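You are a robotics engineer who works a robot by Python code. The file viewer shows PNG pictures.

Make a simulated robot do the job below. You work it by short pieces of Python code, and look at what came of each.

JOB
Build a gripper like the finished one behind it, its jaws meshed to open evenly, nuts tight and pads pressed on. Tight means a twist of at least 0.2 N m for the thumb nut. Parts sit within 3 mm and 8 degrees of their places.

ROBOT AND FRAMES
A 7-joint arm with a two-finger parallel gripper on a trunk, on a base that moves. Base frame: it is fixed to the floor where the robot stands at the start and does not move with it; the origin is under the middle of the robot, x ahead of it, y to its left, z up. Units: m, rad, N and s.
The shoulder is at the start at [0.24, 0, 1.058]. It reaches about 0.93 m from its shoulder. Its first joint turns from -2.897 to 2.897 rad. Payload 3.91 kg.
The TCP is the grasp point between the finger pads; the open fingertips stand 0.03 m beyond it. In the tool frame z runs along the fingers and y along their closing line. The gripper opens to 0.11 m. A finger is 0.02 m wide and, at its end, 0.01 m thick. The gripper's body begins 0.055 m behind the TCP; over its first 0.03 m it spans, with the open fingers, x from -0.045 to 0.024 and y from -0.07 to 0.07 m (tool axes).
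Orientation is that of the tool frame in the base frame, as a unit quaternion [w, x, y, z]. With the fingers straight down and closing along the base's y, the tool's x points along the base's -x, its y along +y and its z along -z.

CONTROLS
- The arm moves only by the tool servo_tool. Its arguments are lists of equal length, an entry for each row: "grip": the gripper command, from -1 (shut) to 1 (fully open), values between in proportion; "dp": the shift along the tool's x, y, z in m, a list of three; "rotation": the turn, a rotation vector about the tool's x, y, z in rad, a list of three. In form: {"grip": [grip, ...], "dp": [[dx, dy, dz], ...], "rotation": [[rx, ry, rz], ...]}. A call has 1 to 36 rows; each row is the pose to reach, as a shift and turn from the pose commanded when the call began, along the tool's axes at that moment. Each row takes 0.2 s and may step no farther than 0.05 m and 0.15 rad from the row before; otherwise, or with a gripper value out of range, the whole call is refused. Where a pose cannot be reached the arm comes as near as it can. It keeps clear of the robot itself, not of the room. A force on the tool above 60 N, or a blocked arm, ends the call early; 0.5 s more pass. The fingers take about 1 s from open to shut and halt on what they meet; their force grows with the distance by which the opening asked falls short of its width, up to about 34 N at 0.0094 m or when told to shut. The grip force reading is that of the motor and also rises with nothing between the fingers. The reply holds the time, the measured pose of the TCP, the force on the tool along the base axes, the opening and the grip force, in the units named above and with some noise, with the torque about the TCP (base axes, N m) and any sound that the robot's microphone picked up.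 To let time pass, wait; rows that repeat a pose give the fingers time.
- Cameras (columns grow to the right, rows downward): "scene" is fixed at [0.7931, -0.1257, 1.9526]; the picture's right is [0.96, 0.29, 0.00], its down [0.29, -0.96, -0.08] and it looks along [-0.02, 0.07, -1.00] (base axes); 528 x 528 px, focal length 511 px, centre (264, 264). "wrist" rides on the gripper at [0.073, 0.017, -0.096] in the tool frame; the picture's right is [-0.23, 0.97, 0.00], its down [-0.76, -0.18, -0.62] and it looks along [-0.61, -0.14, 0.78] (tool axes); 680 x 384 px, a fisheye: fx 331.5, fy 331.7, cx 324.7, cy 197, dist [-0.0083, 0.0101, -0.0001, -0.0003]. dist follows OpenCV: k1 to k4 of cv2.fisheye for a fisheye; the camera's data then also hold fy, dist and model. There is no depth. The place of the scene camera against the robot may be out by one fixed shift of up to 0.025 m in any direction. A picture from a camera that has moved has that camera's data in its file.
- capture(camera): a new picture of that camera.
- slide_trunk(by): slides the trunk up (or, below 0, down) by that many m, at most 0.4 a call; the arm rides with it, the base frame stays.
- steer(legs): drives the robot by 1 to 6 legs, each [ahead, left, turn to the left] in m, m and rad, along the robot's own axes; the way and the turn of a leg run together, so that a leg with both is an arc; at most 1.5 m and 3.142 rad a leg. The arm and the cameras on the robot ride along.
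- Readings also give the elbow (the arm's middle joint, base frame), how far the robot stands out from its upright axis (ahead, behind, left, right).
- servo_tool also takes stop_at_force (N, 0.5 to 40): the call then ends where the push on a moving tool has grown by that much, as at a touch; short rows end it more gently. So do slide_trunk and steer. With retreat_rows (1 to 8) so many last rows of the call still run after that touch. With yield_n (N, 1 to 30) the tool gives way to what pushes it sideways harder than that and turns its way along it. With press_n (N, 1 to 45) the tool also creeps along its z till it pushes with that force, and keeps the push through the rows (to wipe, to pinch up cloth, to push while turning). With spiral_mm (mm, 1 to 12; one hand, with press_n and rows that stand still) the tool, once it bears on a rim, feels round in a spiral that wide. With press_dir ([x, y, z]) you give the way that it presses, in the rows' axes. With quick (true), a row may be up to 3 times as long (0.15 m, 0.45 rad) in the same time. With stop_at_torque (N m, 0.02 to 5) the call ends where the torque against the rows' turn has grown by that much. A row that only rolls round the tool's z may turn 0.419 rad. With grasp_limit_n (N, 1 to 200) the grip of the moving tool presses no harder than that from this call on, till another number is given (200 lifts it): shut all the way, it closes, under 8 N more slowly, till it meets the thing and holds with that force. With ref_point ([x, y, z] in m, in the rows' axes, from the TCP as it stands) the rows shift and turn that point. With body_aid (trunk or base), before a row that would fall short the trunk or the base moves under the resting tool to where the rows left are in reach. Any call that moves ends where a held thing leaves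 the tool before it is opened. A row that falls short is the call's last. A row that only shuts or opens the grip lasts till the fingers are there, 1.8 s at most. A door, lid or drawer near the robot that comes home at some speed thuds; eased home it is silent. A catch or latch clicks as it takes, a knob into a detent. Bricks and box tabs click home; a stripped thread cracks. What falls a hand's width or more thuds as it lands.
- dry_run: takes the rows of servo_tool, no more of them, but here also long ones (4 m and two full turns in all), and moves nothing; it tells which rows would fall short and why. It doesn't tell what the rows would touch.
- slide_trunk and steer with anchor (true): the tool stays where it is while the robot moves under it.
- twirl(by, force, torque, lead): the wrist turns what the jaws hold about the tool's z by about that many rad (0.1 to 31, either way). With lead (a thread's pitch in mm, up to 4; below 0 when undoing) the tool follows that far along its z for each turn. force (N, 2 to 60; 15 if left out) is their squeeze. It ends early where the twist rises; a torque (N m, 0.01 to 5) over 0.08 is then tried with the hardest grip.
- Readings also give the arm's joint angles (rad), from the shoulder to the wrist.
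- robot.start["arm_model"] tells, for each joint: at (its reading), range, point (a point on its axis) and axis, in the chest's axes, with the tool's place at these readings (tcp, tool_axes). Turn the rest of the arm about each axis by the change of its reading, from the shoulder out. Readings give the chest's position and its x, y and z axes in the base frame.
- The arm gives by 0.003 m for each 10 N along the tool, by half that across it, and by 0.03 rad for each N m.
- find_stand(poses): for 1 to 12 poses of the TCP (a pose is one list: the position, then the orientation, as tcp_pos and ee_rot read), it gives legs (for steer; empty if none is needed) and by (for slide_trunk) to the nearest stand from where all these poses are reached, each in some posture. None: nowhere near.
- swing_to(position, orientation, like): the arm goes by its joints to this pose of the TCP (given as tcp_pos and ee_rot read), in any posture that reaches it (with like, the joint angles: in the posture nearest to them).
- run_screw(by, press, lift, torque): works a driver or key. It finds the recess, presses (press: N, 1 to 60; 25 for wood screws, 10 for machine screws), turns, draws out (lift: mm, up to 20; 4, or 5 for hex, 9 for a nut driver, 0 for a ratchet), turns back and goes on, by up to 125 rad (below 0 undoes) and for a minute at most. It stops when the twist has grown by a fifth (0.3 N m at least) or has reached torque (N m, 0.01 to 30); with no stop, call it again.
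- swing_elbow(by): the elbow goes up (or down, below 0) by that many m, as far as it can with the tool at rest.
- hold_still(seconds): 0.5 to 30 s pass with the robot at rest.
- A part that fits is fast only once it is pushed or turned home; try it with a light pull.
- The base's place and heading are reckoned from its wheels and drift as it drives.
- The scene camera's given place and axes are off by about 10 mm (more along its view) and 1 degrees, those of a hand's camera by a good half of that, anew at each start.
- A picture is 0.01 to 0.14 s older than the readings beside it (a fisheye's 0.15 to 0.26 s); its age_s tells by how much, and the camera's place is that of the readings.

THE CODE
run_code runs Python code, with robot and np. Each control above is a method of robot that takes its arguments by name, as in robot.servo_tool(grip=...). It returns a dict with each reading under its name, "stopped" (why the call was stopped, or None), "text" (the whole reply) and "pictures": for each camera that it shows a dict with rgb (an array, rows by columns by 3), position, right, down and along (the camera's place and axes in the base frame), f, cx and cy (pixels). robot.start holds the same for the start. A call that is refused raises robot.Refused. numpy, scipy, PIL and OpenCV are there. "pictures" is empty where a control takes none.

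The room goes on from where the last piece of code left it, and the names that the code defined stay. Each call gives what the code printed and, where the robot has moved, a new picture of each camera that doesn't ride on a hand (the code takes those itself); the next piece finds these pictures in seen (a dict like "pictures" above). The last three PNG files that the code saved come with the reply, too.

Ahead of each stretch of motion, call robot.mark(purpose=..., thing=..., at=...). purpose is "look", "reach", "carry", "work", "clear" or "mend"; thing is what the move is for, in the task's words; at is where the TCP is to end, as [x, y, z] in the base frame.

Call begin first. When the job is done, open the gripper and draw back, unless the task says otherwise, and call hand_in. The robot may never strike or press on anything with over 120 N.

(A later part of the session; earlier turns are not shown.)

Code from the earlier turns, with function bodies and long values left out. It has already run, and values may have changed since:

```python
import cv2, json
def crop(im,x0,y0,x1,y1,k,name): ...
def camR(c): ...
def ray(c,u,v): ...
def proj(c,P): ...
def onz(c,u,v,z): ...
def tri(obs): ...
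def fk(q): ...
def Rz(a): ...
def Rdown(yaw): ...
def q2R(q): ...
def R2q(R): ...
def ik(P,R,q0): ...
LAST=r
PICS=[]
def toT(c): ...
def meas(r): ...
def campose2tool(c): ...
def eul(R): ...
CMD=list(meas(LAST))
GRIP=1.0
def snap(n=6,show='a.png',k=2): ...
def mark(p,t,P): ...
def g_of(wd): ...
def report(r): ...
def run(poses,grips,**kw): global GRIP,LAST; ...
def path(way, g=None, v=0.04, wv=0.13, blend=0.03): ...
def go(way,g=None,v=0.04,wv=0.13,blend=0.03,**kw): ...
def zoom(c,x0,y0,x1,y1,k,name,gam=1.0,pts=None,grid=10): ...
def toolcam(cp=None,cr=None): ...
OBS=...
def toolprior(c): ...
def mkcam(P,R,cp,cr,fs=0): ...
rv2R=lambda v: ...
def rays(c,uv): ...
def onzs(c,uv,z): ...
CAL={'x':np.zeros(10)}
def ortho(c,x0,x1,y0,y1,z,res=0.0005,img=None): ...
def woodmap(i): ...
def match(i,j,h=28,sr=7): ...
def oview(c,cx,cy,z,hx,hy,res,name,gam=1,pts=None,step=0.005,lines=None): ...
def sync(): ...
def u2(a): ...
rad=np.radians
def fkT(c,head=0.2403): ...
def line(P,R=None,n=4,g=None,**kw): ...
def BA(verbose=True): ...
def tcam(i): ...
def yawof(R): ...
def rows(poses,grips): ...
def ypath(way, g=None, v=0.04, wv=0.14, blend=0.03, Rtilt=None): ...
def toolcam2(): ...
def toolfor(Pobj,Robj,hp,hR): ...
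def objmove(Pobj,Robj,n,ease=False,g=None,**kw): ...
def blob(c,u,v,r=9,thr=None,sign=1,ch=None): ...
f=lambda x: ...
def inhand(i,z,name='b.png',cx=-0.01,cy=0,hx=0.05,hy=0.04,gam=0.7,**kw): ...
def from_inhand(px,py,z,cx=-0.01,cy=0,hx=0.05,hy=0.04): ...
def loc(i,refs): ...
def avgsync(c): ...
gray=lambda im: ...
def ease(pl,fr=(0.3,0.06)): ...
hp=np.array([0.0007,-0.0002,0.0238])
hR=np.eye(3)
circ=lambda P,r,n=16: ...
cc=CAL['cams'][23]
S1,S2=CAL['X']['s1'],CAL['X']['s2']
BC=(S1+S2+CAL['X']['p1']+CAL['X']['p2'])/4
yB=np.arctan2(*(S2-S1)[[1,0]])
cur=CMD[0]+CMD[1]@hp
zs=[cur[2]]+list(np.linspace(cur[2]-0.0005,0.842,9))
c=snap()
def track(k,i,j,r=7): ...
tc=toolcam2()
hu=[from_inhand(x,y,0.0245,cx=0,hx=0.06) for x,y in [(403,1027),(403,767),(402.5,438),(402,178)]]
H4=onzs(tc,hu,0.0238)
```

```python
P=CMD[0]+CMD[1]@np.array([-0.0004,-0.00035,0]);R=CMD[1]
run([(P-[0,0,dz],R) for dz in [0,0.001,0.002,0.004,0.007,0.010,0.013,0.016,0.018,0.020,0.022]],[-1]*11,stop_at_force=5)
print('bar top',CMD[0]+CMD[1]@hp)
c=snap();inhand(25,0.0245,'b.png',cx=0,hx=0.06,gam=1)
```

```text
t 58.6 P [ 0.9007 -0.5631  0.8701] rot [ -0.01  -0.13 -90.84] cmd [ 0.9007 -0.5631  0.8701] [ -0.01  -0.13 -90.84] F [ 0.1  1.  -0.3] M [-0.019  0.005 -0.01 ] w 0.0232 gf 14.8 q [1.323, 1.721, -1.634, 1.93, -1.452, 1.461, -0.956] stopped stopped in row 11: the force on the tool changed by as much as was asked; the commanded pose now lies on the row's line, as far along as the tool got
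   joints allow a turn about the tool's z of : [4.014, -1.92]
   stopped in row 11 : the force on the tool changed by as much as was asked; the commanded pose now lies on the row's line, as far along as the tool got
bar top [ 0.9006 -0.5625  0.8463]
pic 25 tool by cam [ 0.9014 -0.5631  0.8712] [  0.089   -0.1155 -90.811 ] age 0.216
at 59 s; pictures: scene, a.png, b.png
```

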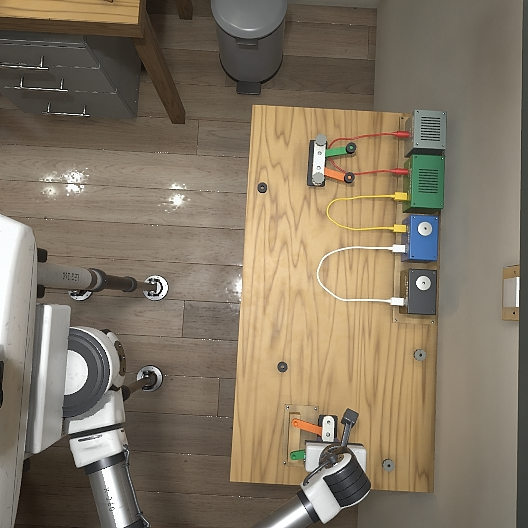

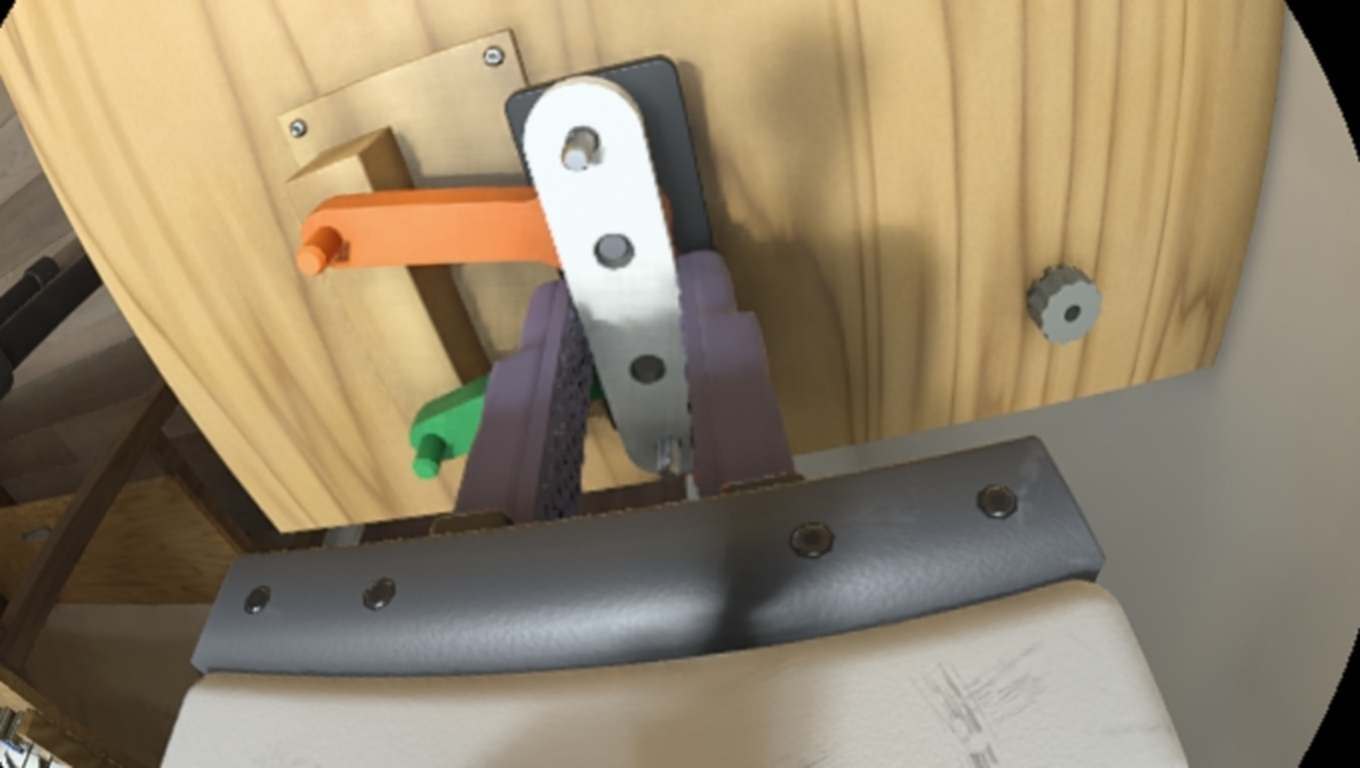

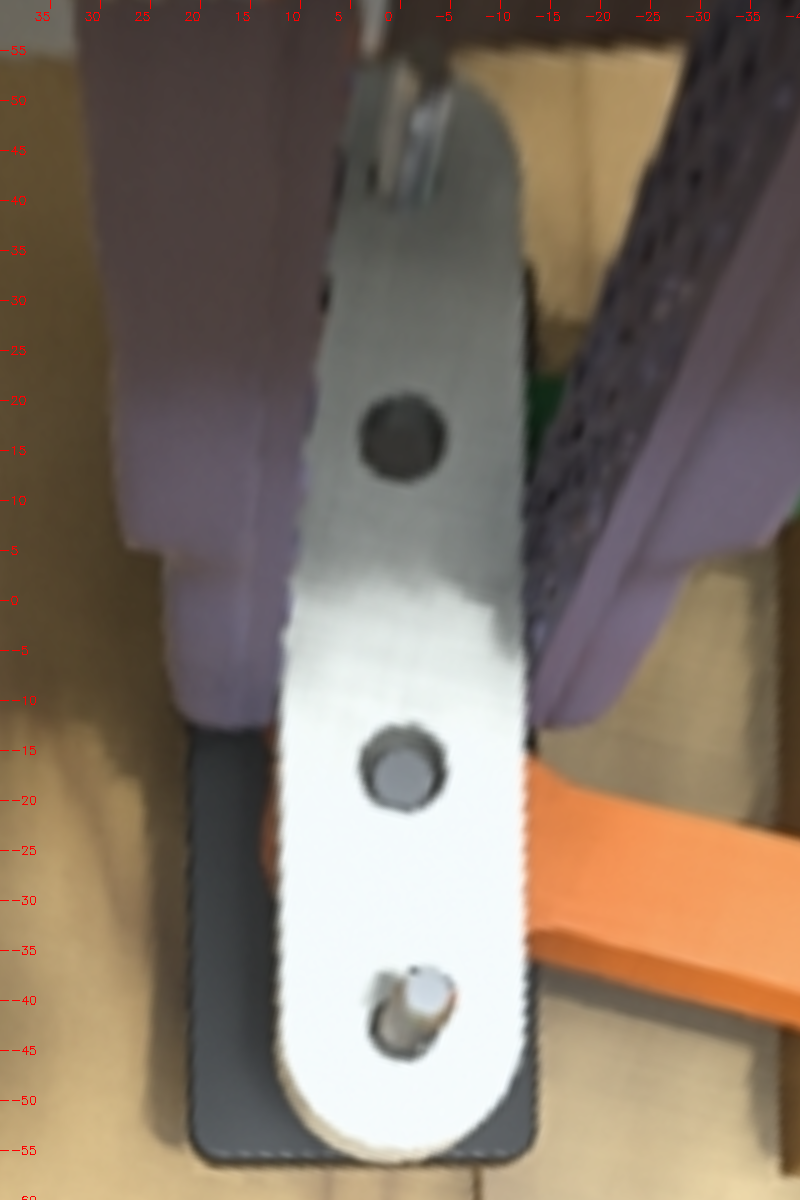

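```python
print([track(k,24,25) for k in ['sc1','sc2','op','gp','nutB']])
OBS['s1'][25]=from_inhand(427,990,0.0245,cx=0,hx=0.06);OBS['p1'][25]=from_inhand(404,775,0.0245,cx=0,hx=0.06)
loc(25,[23,2])
for k in ['s1','s2','nutB','op','gp']: print(k,CAL['X'][k])
N=CAL['X']['nutB']
oview(CAL['cams'][25],N[0],N[1],0.8143,0.02,0.025,0.00005,'a.png',0.8)
```

```text
[0.95, 0.85, 0.97, 0.98, 0.99]
(23, 25) 35 [-0.1402 -0.2007]
(2, 25) 9 [-0.1229 -0.7982]
(23, 25) 38 [-0.012 -0.173]
(2, 25) 10 [-0.0008 -0.9237]
cal [ 5.24  3.45 -9.22 -8.58 -8.22 -7.03 -0.45  0.14  0.96 -1.55] 
sd  [0.24 0.15 0.39 0.62 0.7  0.9  0.52 0.08 0.14 0.41] rms [0.96, 0.65, 0.36]
[[-0.09  1.25 -0.71 -0.69 -0.64  1.3 ]
 [-0.25  1.18 -1.8   0.3  -0.5   1.63]
 [ 0.01 -0.05 -1.13 -0.98 -0.17  1.49]]
tool [ 0.9011 -0.5632  0.8695] [  0.0009  -0.1731 -90.7386]
s1 [ 0.9011 -0.5202  0.8573]
s2 [ 0.9002 -0.6044  0.8575]
nutB [ 1.0375 -0.6114  0.8146]
op [ 0.8337 -0.5277  0.849 ]
gp [ 0.8327 -0.5956  0.8496]
at 59 s; pictures: a.png
```

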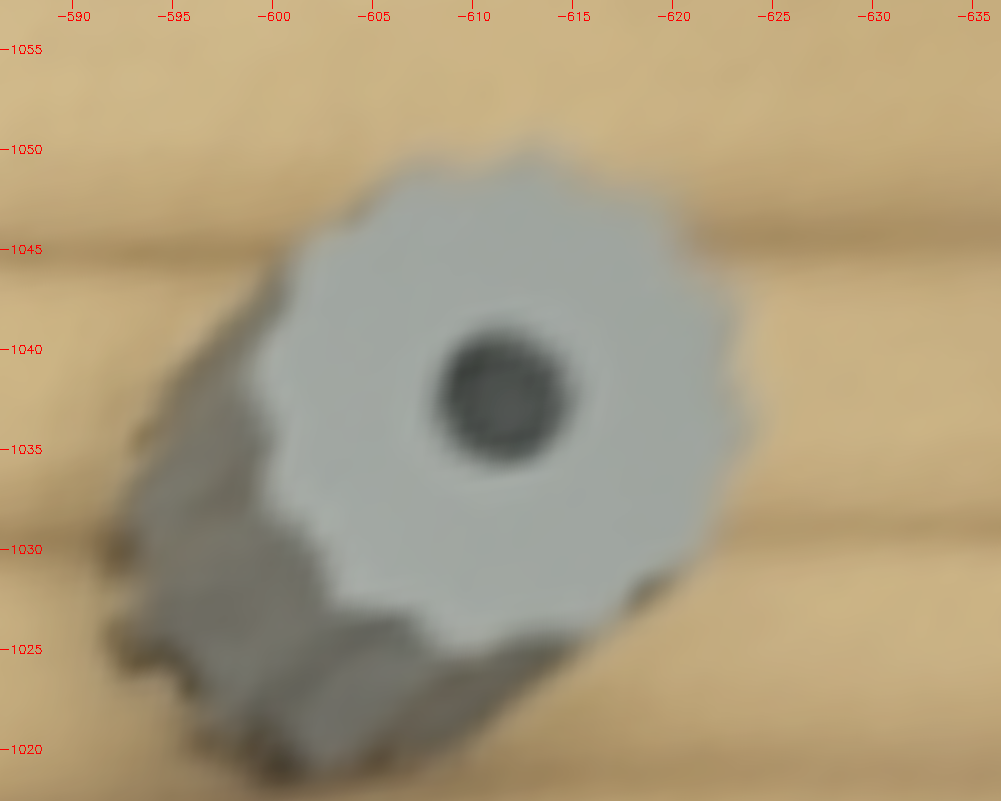

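```python
sync()
mark('clear','white cover bar',CMD[0]+[0,0,0.035])
line(CMD[0]+[0,0,0.0005],n=1,g=g_of(0.044))
c=snap(show=None);inhand(26,0.0245,'b.png',cx=0,hx=0.06,gam=1)
G=np.r_[N[:2],0.835];yn=rad(-53);turn=yn-yawof(CMD[1])
pl=ease(ypath([(CMD[0]+[0,0,0.035],0),(np.r_[G[:2]+[-0.01,0],0.885],turn),(np.r_[G[:2],0.86],turn),(G,turn)],v=0.025,blend=0.025))
print(len(pl[0]),robot.dry_run(**rows(*pl))['text'])
mark('reach','thumb nut',G)
run(*pl)
c=snap();inhand(27,0.0205,'c.png',cx=0,hx=0.03,gam=0.7)
```

```text
t 59.3 P [ 0.901  -0.5632  0.8701] rot [ -0.01  -0.13 -90.84] cmd [ 0.9011 -0.5632  0.87  ] [  0.    -0.17 -90.74] F [-0.9  0.6 -0.2] M [-0.026 -0.025 -0.02 ] w 0.0438 gf 0.0 q [1.321, 1.721, -1.634, 1.929, -1.452, 1.461, -0.958] stopped None
   joints allow a turn about the tool's z of : [4.014, -1.92]
pic 26 tool by cam [ 0.9018 -0.5631  0.8713] [  0.0869  -0.1168 -90.811 ] age 0.23
13 every row is in reach
t 62.1 P [ 1.038  -0.6128  0.8354] rot [  0.13   0.1  -53.12] cmd [ 1.0375 -0.6114  0.835 ] [  0.   0. -53.] F [-0.7  0.3  0.3] M [-0.022 -0.005  0.   ] w 0.0438 gf 0.0 q [1.009, 1.613, -1.674, 1.312, -1.501, 1.482, -1.911] stopped None
   joints allow a turn about the tool's z of : [4.887, -1.047]
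pic 27 tool by cam [ 1.0376 -0.6137  0.837 ] [  0.0763  -0.0512 -53.3454] age 0.245
at 62 s; pictures: scene, b.png, a.png, c.png
```

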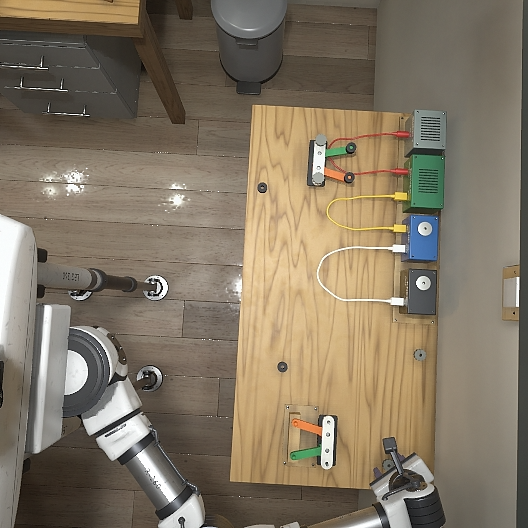

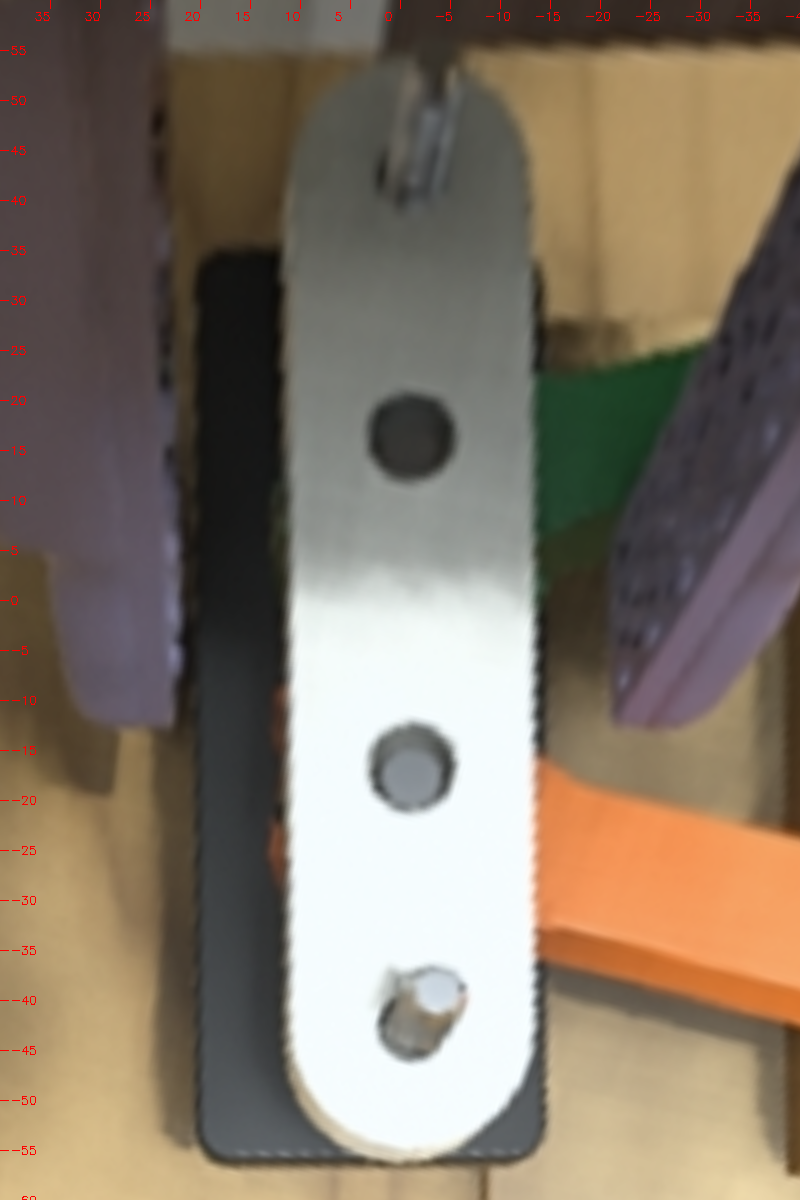

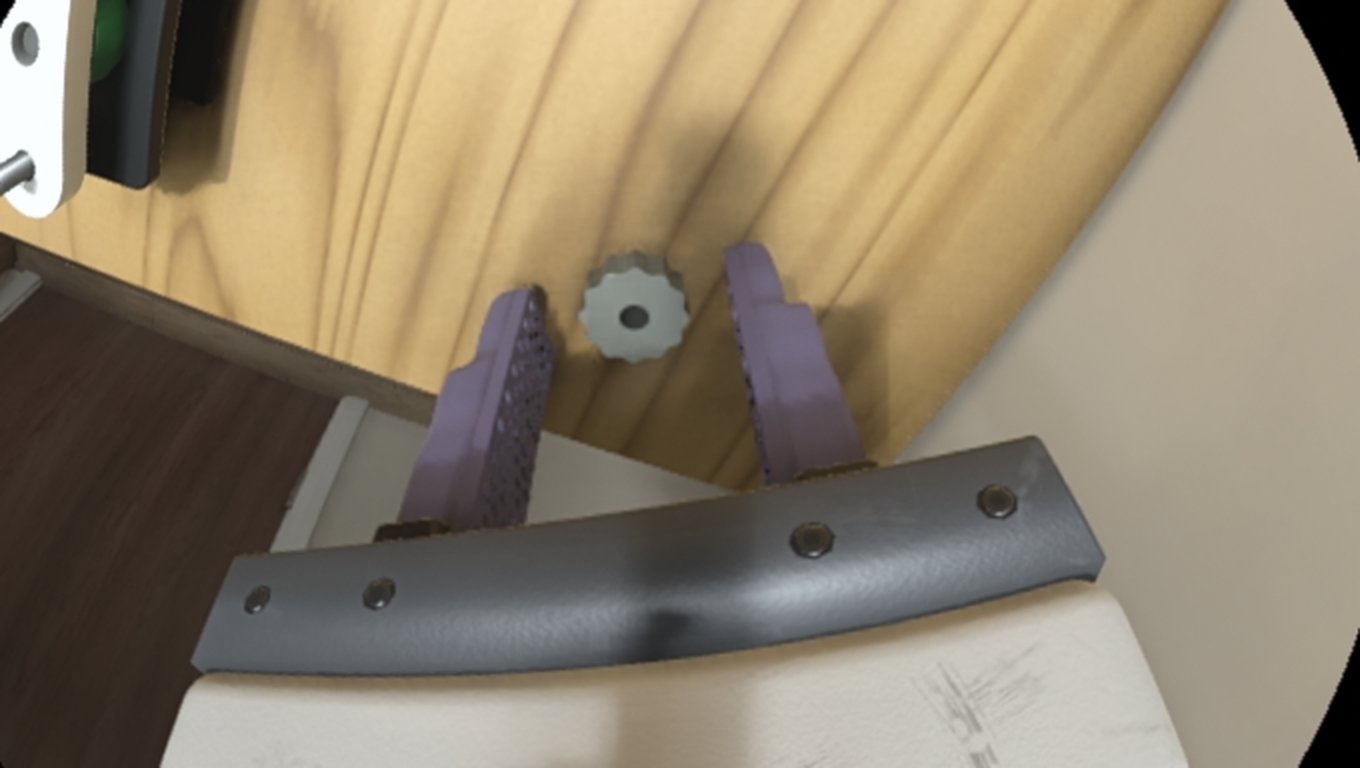

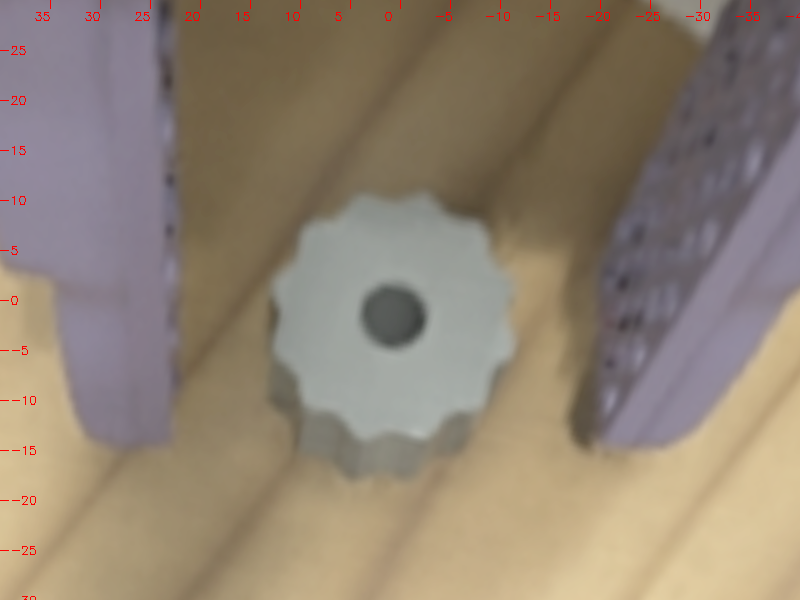

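```python
OBS['nutB'][27]=from_inhand(393.5,315.5,0.0205,cx=0,hx=0.03)
OBS['nutB'].pop(2)
loc(27,[23,25,24])
sync();print(CAL['X']['nutB'],CMD[1].T@(CAL['X']['nutB']-CMD[0]))
zoom(c,275,110,360,190,10,'a.png',0.8)
zoom(PICS[4],20,290,60,330,16,'b.png',0.8,pts=proj(CAL['cams'][4],np.r_[circ(CAL['X']['nutB'],0.013),[CAL['X']['nutB']],circ(np.r_[CAL['X']['nutB'][:2],CAL['zt']],0.013)]))
zoom(PICS[2],75,230,115,270,16,'c.png',0.8,pts=proj(CAL['cams'][2],np.r_[circ(CAL['X']['nutB'],0.013),[CAL['X']['nutB']],circ(np.r_[CAL['X']['nutB'][:2],CAL['zt']],0.013)]))
```

```text
(23, 27) 13 [-0.0578  0.3732]
(25, 27) 12 [0.2132 0.6282]
(24, 27) 15 [0.1056 0.3585]
(23, 27) 14 [0.0182 0.1004]
(25, 27) 12 [0.0337 0.1548]
(24, 27) 15 [0.0286 0.0597]
cal [ 5.29  3.5  -9.34 -8.5  -8.11 -6.84 -0.3   0.14  0.99 -1.57] 
sd  [0.23 0.14 0.38 0.62 0.7  0.87 0.52 0.08 0.14 0.4 ] rms [0.98, 0.64, 0.36]
[[-0.01 -0.18 -1.2  -1.1  -0.16  1.3 ]
 [ 0.    0.    0.    0.   -0.    0.  ]
 [-0.07  0.81  0.9   0.93  0.92 -0.67]]
tool [ 1.0378 -0.6124  0.8371] [  0.1287   0.1001 -53.2729]
[ 1.0381 -0.6124  0.8135] [-0.0003  0.0003  0.0236]
at 62 s; pictures: a.png, b.png, c.png
```

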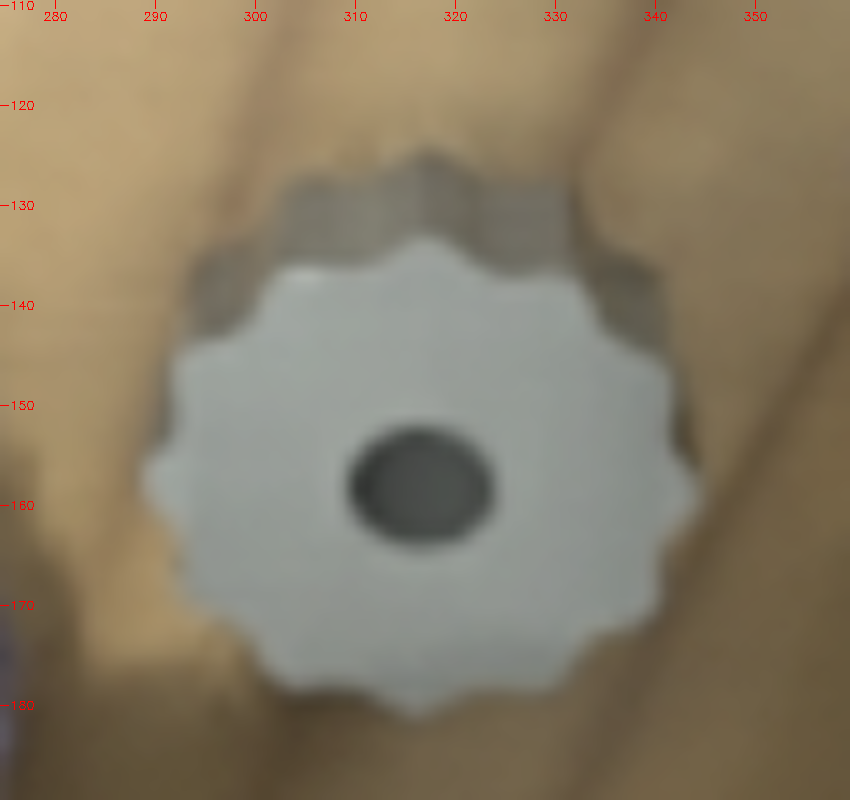

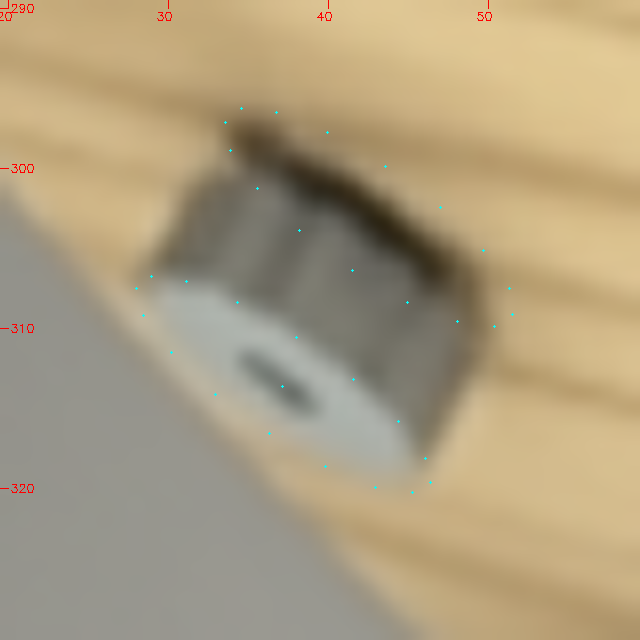

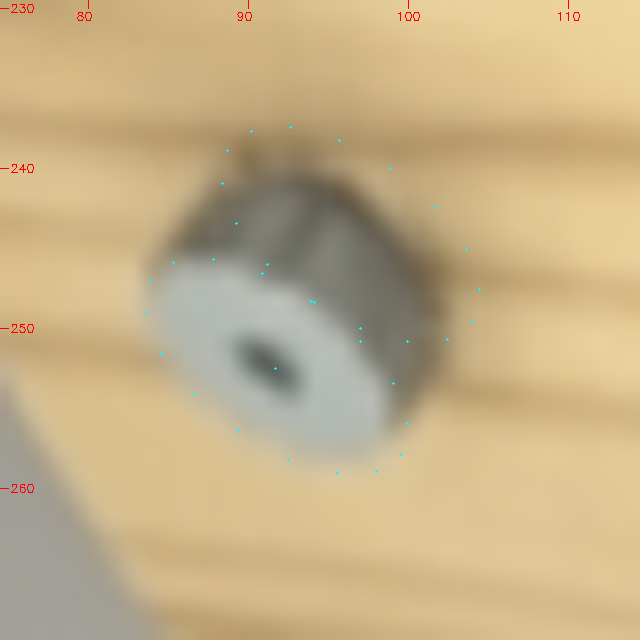

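```python
P=np.r_[CAL['X']['nutB'][:2],0.8335];R=Rdown(rad(-53.3))
run([(P,R),(P,R)],[g_of(0.034),-1],grasp_limit_n=18)
c=snap(show=None);inhand(28,0.020,'b.png',cx=0,hx=0.03,gam=0.7)
S2=CAL['X']['s2'];H=np.r_[S2[:2],0.899];turn=rad(-10)-yawof(CMD[1])
pl=ease(ypath([(CMD[0]+[0,0,0.025],0),(np.r_[H[:2]+[0.04,0],0.912],turn*0.8),(np.r_[H[:2],0.910],turn),(H,turn)],v=0.025,blend=0.025))
mark('carry','thumb nut',H)
run(*pl)
c=snap();inhand(29,0.020,'c.png',cx=0,hx=0.03,gam=0.7)
```

```text
t 63.4 P [ 1.0383 -0.613   0.833 ] rot [ -0.25  -0.09 -53.02] cmd [ 1.0381 -0.6124  0.8335] [  0.    0.  -53.3] F [-0.1 -0.3  0. ] M [-0.012 -0.007 -0.01 ] w 0.0246 gf 16.7 q [1.009, 1.611, -1.681, 1.314, -1.51, 1.477, -1.908] stopped None
   joints allow a turn about the tool's z of : [4.887, -1.047]
pic 28 tool by cam [ 1.0373 -0.6124  0.832 ] [ -0.202   -0.1704 -53.3109] age 0.241
t 65.9 P [ 0.9008 -0.6039  0.8981] rot [-0.3   0.38 -9.83] cmd [ 0.9002 -0.6045  0.899 ] [  0.   0. -10.] F [0.1 0.9 0.2] M [ 0.012  0.007 -0.02 ] w 0.0246 gf 16.5 q [1.375, 1.702, -1.555, 1.868, -1.443, 1.555, -2.473] stopped None
   joints allow a turn about the tool's z of : [4.887, -0.524]
pic 29 tool by cam [ 0.8998 -0.6042  0.8977] [-0.2859  0.2183 -9.9996] age 0.233
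at 66 s; pictures: scene, b.png, a.png, c.png
```

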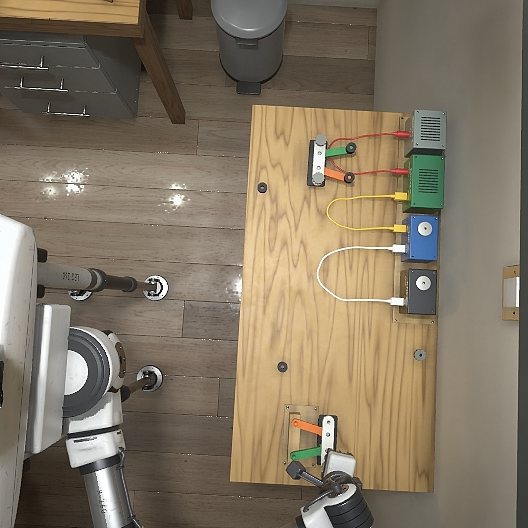

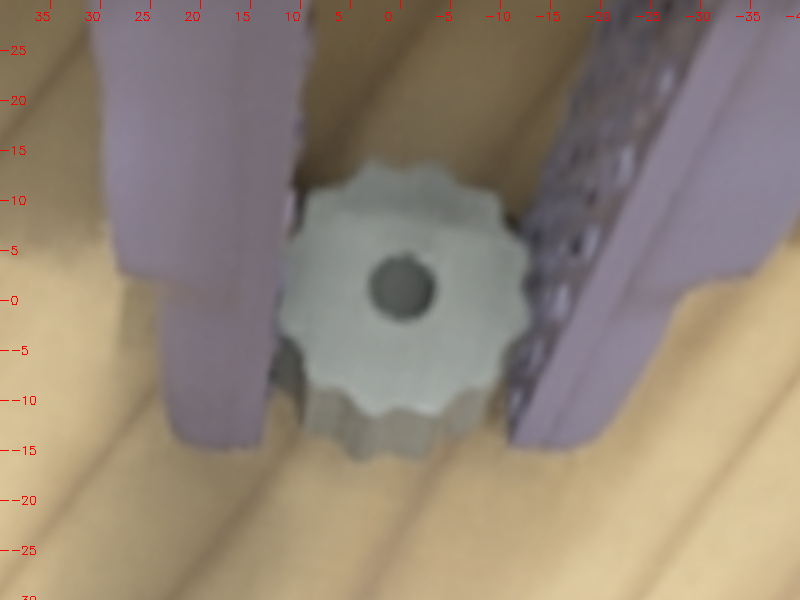

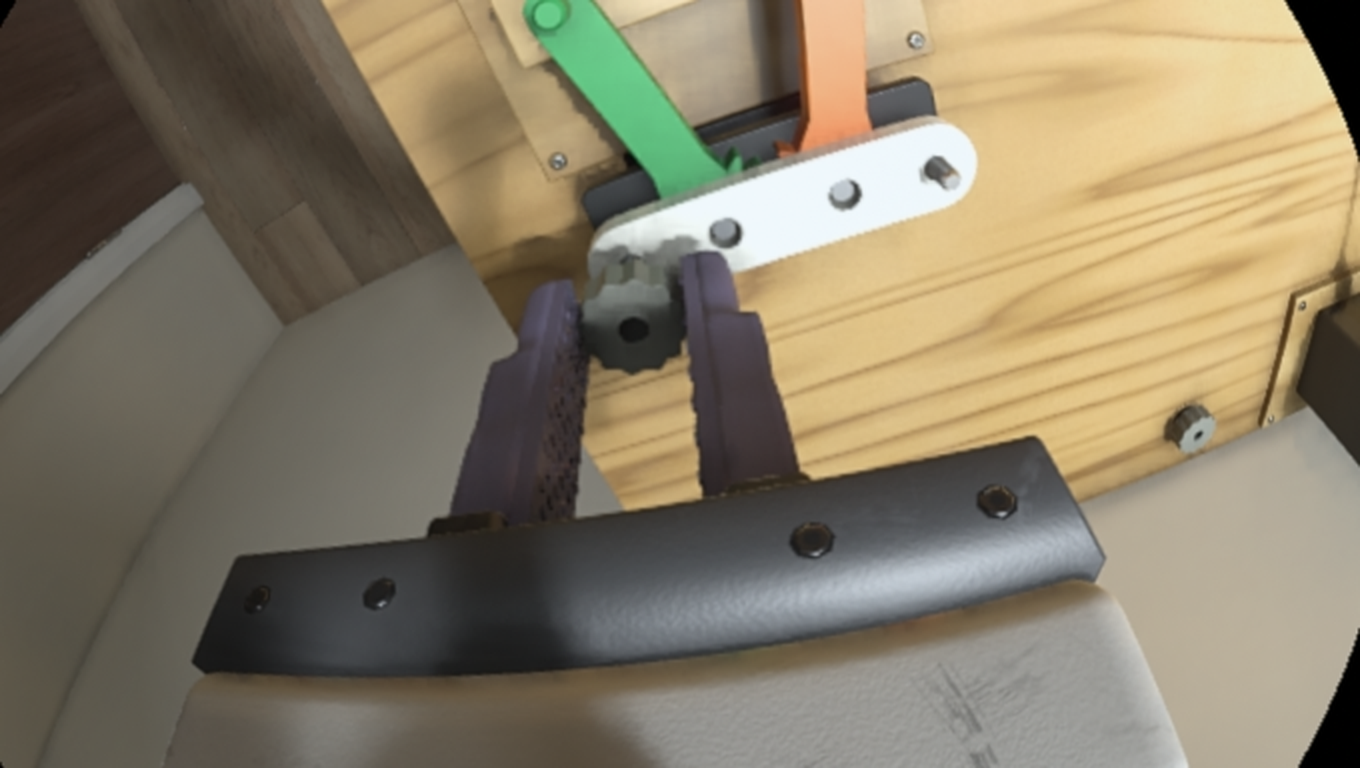

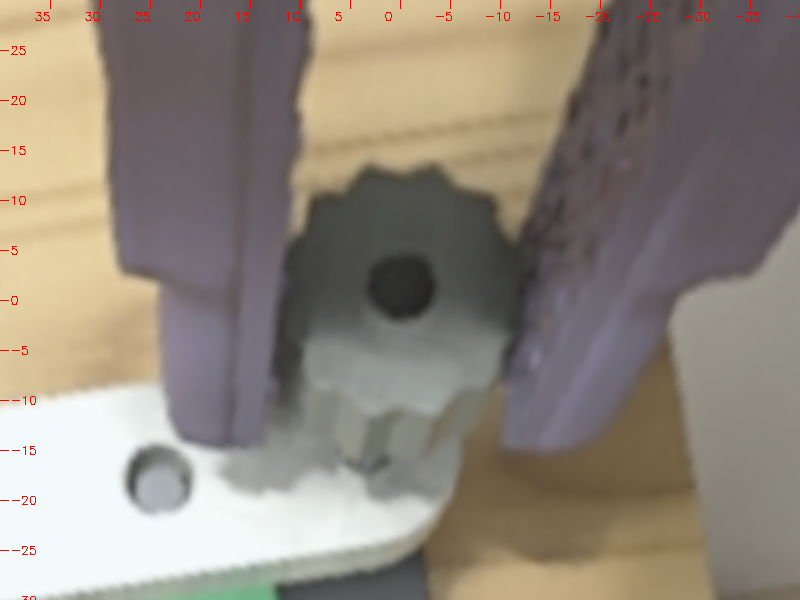

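```python
OBS['nutB'][28]=from_inhand(402.5,287.5,0.020,cx=0,hx=0.03)
BA(False);match(27,28);match(25,28)
OBS['p2'][29]=from_inhand(159,486,0.020,cx=0,hx=0.03)
for k,uv in dict(sc4=(279.3,80.3),sc2=(458,19.5),gp=(273.5,7),p1=(421.5,95.5),s1=(476.5,90)).items(): OBS[k][29]=uv
OBS['nutA']={1:(29,275.7),29:(598.7,217.3)}
loc(29,[23,11,2])
sync()
T=CAL['T'][28];hp=T[1].T@(CAL['X']['nutB']-T[0]);print('hp',hp)
for k in ['s1','s2','gp','op','nutA']: print(k,CAL['X'][k],CMD[1].T@(CAL['X'][k]-CMD[0]))
zoom(c,250,0,500,145,5,'a.png',0.9,pts=proj(CAL['cams'][29],np.r_[[CAL['X'][k] for k in ['sc4','sc2','p1','p2','s1','gp']],circ(CAL['X']['s1'],0.0022),circ(CAL['X']['gp'],0.003),circ(CAL['X']['s2']-[0,0,0.012],0.0034)]))
```

```text
(27, 28) 15 [-0.2983 -0.7701]
(25, 28) 11 [-0.2701 -0.33  ]
(23, 29) 3 [3.7256 1.1047]
(11, 29) 11 [3.7333 2.1781]
(2, 29) 6 [4.0253 0.5318]
(23, 29) 3 [0.1958 0.7771]
(11, 29) 17 [0.5921 1.569 ]
(2, 29) 10 [1.1652 2.5131]
cal [ 5.34  3.47 -9.17 -8.4  -8.96 -7.06 -0.83  0.15  0.98 -1.24] 
sd  [0.22 0.14 0.36 0.59 0.68 0.83 0.51 0.08 0.13 0.39] rms [0.95, 2.14, 0.38]
[[-0.17  0.84  1.16  1.03  1.13 -0.55]
 [-0.16  0.27 -0.51  0.03 -0.11 -0.28]
 [ 0.1   0.38 -2.86 -2.67 -7.89 -0.39]]
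tool [ 0.9004 -0.6037  0.8951] [-0.4073 -0.1638 -9.939 ]
hp [0.0002 0.0003 0.0179]
s1 [ 0.9011 -0.5203  0.8575] [0.0138 0.0825 0.0369]
s2 [ 0.9003 -0.6043  0.8579] [ 0.0001 -0.0004  0.0371]
gp [ 0.8328 -0.5955  0.8499] [ 0.0682 -0.0033  0.0449]
op [ 0.8338 -0.5278  0.8493] [0.0789 0.0635 0.0451]
nutA [ 0.9818 -0.4592  0.8913] [-0.0552  0.1563  0.0029]
at 66 s; pictures: a.png
```

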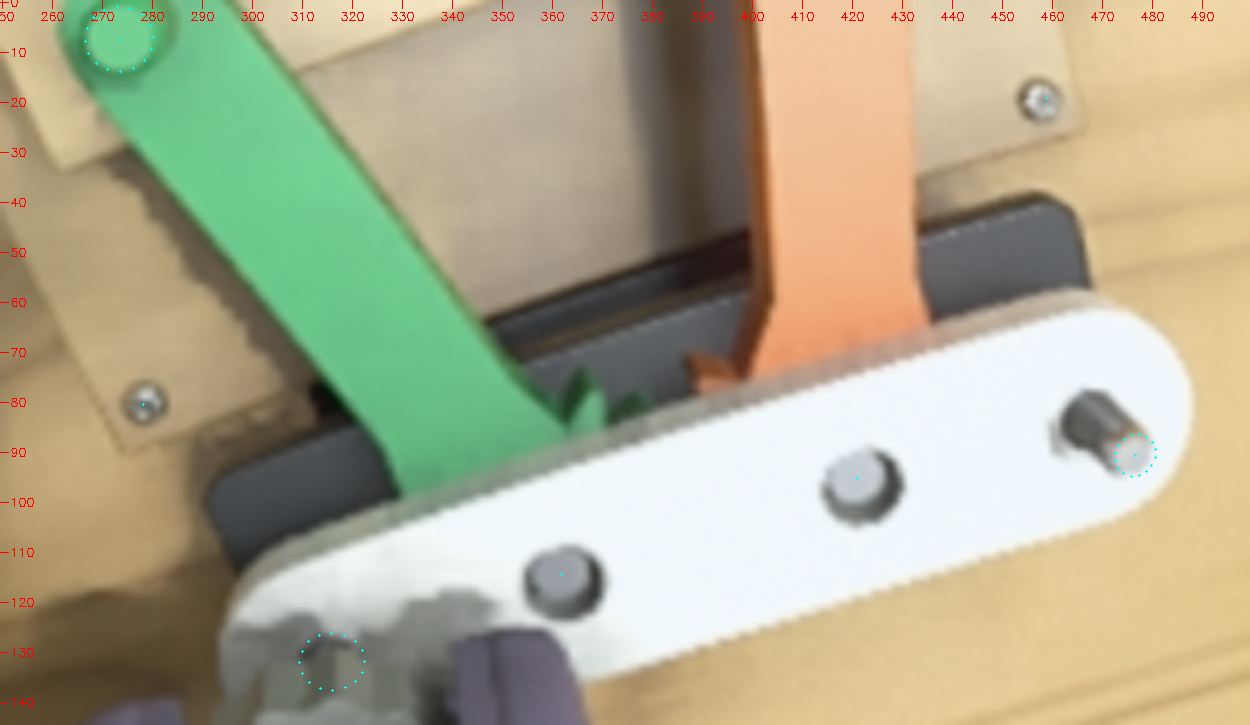

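```python
OBS.pop('nutA');OBS['nutB'][1]=(29,275.7)
CAL['x']=CAL['x'][:10+6*len(PICS)]
loc(29,[23,11,2])
sync()
T=CAL['T'][28];hp=T[1].T@(CAL['X']['nutB']-T[0]);print('hp',hp)
for k in ['s1','s2','gp','op','nutB']: print(k,CAL['X'][k],CMD[1].T@(CAL['X'][k]-CMD[0]))
NA=onzs(CAL['cams'][29],(598.7,217.3),0.8135)[0];print(NA)
print('nut bottom',CMD[0]+CMD[1]@(hp+[0,0,0.015]))
```

```text
(23, 29) 3 [0.0146 0.6916]
(11, 29) 21 [0.0447 0.3235]
(2, 29) 14 [0.0317 0.209 ]
(23, 29) 3 [0.0055 0.7281]
(11, 29) 21 [0.0149 0.405 ]
(2, 29) 14 [0.0217 0.2543]
cal [ 5.36  3.5  -9.35 -8.52 -8.49 -6.9  -0.36  0.15  1.   -1.44] 
sd  [0.22 0.14 0.36 0.59 0.67 0.83 0.5  0.08 0.13 0.39] rms [0.98, 0.71, 0.36]
[[-0.05  0.74  1.07  0.99  1.04 -0.77]
 [-0.04  0.18 -0.62 -0.   -0.19 -0.46]
 [-0.07  0.12 -1.4  -2.14 -2.05 -0.33]]
tool [ 0.9003 -0.6039  0.8965] [-0.4058  0.1728 -9.9347]
hp [0.0001 0.0003 0.018 ]
s1 [ 0.9012 -0.5203  0.8575] [0.0134 0.0828 0.0384]
s2 [ 0.9003 -0.6045  0.8577] [-0.0002 -0.0003  0.0388]
gp [ 0.8324 -0.5959  0.8494] [ 0.0681 -0.0035  0.0473]
op [ 0.8337 -0.5278  0.8491] [0.0786 0.0638 0.0471]
nutB [ 1.0379 -0.6124  0.8139] [-0.1373  0.016   0.0822]
[ 1.1014 -0.3763  0.8135]
nut bottom [ 0.9001 -0.6039  0.8635]
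at 66 s; pictures: none, as the robot has not moved
```

```python
S2=CAL['X']['s2'].copy();hR=np.eye(3);hp=hp+[0,0,0.015];hp[:2]=[0.0,0.0002]
mark('carry','thumb nut',np.r_[S2[:2],0.888])
zs=[0.862,0.860,0.858,0.856,0.854,0.852,0.850]
run([toolfor(np.r_[S2[:2],z],Rdown(rad(-10)),hp,hR) for z in zs],[-1]*len(zs),stop_at_force=3)
c=snap(show=None);inhand(30,0.020,'c.png',cx=0,hx=0.03,gam=0.7)
avgsync(c);print('nut bottom',CMD[0]+CMD[1]@hp)
```

```text
t 68.1 P [ 0.9002 -0.6043  0.8855] rot [ 0.23 -0.03 -9.83] cmd [ 0.9002 -0.6043  0.8855] [ 0.23 -0.03 -9.83] F [-0.1 -0.4 -0.2] M [ 0.031  0.044 -0.04 ] w 0.0246 gf 15.8 q [1.381, 1.681, -1.573, 1.871, -1.463, 1.532, -2.477] stopped stopped in row 7: the force on the tool changed by as much as was asked; the commanded pose now lies on the row's line, as far along as the tool got
   joints allow a turn about the tool's z of : [5.585, -0.524]
   stopped in row 7 : the force on the tool changed by as much as was asked; the commanded pose now lies on the row's line, as far along as the tool got
pic 30 tool by cam [ 0.9007 -0.6051  0.8855] [ 0.4114 -0.1429 -9.886 ] age 0.229
nut bottom [ 0.9005 -0.6043  0.8525]
at 68 s; pictures: scene, c.png
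```

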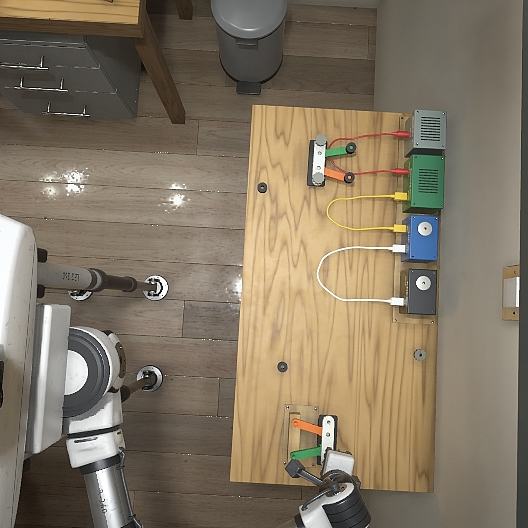

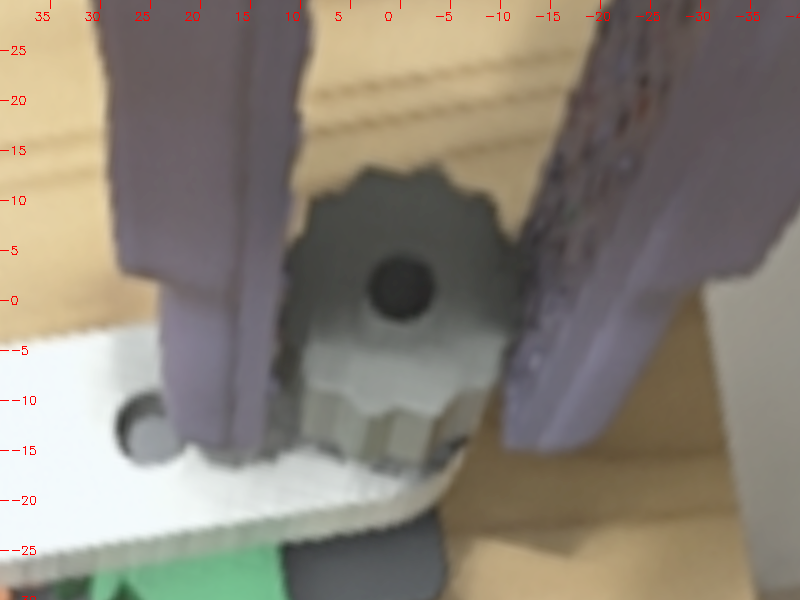

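```python
def roll(by,step=0.4,g=None,dz=0,**kw):
    global LAST,GRIP
    n=int(np.ceil(abs(by)/step));g=GRIP if g is None else g
    r=robot.servo_tool(grip=[g]*n,dp=[[0,0,dz*(i+1)/n] for i in range(n)],rotation=[[0,0,by*(i+1)/n] for i in range(n)],**kw)
    LAST=r;GRIP=g;CMD[:]=meas(r);report(r);return r
def fkz(r): return fk(np.array(r['joint angles']))[0]
z0=fkz(LAST);print(LAST['trunk travel left (down, up)'])
mark('work','thumb nut',np.r_[S2[:2],0.879])
r=roll(5.0,press_n=4,stop_at_torque=0.15)
print(fkz(r)-z0,r['trunk travel left (down, up)'])
c=snap();inhand(31,0.020,'c.png',cx=0,hx=0.03,gam=0.7)
```

```text
[-0.574, 0.108]
t 71.4 P [ 0.9    -0.6036  0.8852] rot [-0.16 -0.35 63.43] cmd [ 0.9    -0.6036  0.8852] [-0.16 -0.35 63.43] F [-0.3  1.4  5.2] M [0.009 0.039 0.02 ] w 0.0246 gf 16.3 q [1.332, 2.018, -1.841, 1.874, -1.201, 1.199, 2.449] stopped None
   joints allow a turn about the tool's z of : [0.349, -5.411]
[ 0.0006  0.0001 -0.0007] [-0.574, 0.108]
pic 31 tool by cam [ 0.9001 -0.603   0.8821] [-0.1719 -0.3021 63.5055] age 0.229
at 71 s; pictures: scene, a.png, c.png
```

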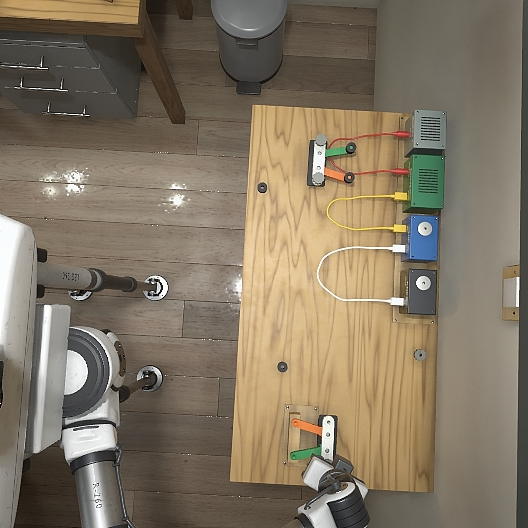

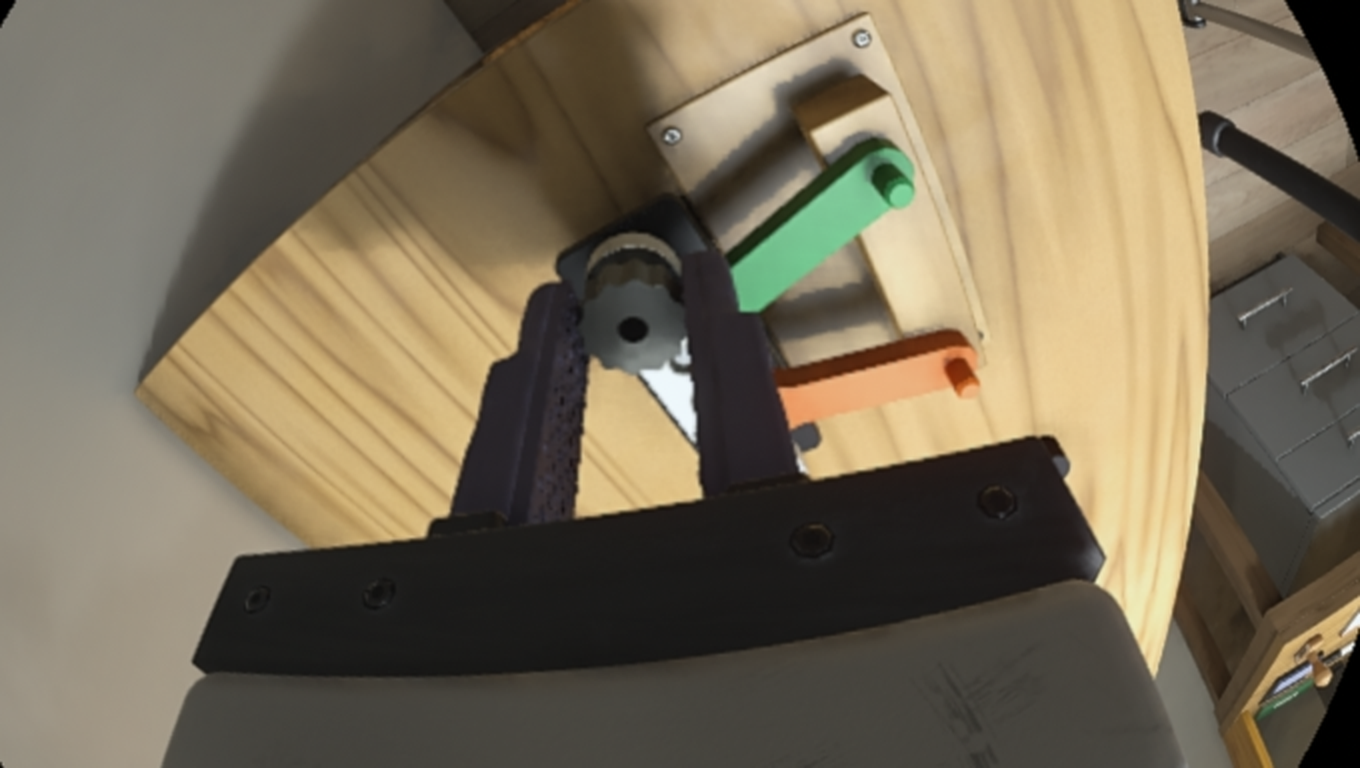

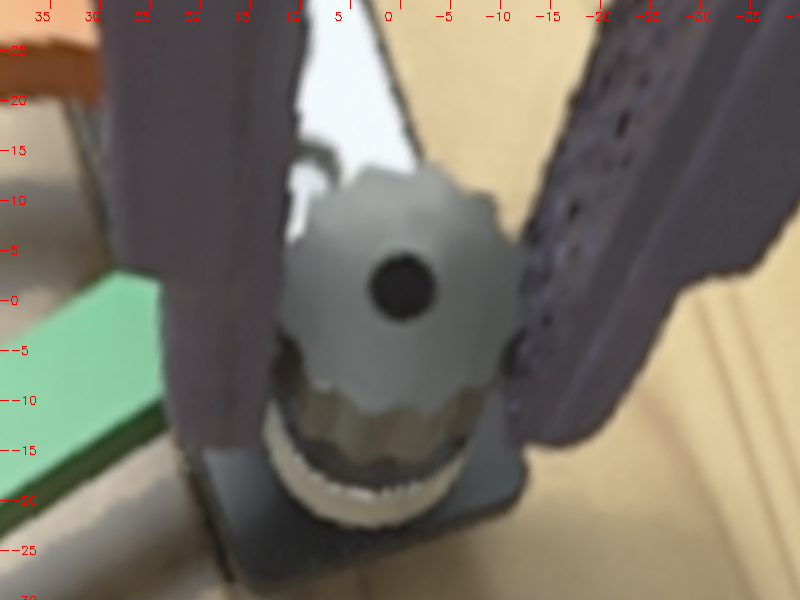

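```python
def otrack(k,i,j,r=0.004,sr=0.004,res=0.0002,dz=0):
    # match a level patch round landmark k, seen from above, from picture i into picture j
    X=CAL['X'][k];ci=CAL['cams'][i]
    cj=CAL['cams'][j] if j<len(CAL['cams']) else dict(mkcam(*toolprior(PICS[j]),CAL['cp'],CAL['cr'],CAL['fs']),rgb=PICS[j]['rgb'])
    Xi=onzs(ci,OBS[k][i],X[2])[0];e=res/2
    a=ortho(ci,Xi[0]-r-e,Xi[0]+r,Xi[1]-r-e,Xi[1]+r,X[2],res).astype(np.float32)
    b=ortho(cj,X[0]-r-sr-e,X[0]+r+sr,X[1]-r-sr-e,X[1]+r+sr,X[2],res).astype(np.float32)
    cc=cv2.resize(cv2.matchTemplate(b,a,cv2.TM_CCOEFF_NORMED),None,fx=4,fy=4,interpolation=cv2.INTER_CUBIC)
    y,x=np.unravel_index(cc.argmax(),cc.shape)
    OBS[k][j]=tuple(proj(cj,[X[0]+sr-((y+.5)/4-.5)*res,X[1]+sr-((x+.5)/4-.5)*res,X[2]])[0]);return k,round(float(cc.max()),2)
print([track(k,29,30,6) for k in ['sc4','sc2','p1','s1']])
for k,uv in dict(sc4=(335.5,67.5),sc3=(431,19),gp=(449.5,97.3),op=(483.5,194.3)).items(): OBS[k][31]=uv
BA(False);match(29,30);loc(31,[23,25,27])
for i in (29,30,31): print(CAL['T'][i][0],eul(CAL['T'][i][1]),CAL['T'][i][0]+CAL['T'][i][1]@hp)
zoom(c,320,5,510,210,6,'a.png',0.9,pts=proj(CAL['cams'][31],np.r_[[CAL['X'][k] for k in ['sc4','sc3']],circ(CAL['X']['op'],0.003),circ(CAL['X']['gp'],0.003)]))
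```

```text
[0.86, 0.95, 0.99, 0.99]
(29, 30) 61 [-0.2173 -0.5285]
(23, 31) 1 [-4.1981  4.3169]
(25, 31) 0 None
(27, 31) 0 None
(23, 31) 1 [-4.1981  4.3177]
(25, 31) 0 None
(27, 31) 0 None
cal [ 5.87  3.43 -9.88 -7.94 -9.24 -9.36 -0.41  0.2   1.19 -0.56] 
sd  [0.21 0.13 0.35 0.57 0.66 0.79 0.49 0.08 0.13 0.37] rms [1.0, 1.65, 0.36]
[[  0.44   0.59  -1.31  -1.64  -0.42  -2.19]
 [ -0.35   0.2   -0.62  -0.89   0.23  -4.34]
 [ -1.49  -5.18   0.24   1.61 -15.02  37.31]]
tool [ 0.8985 -0.6085  0.8839] [-0.5571 -1.1529 65.6009]
[ 0.9008 -0.6034  0.8966] [ -0.3849   0.2683 -10.0412] [ 0.9006 -0.6034  0.8636]
[ 0.9001 -0.6045  0.8849] [  0.2677  -0.0766 -10.1072] [ 0.9002 -0.6042  0.8519]
[ 0.8985 -0.6085  0.8839] [-0.5571 -1.1529 65.6009] [ 0.899  -0.6083  0.8509]
at 71 s; pictures: a.png
```

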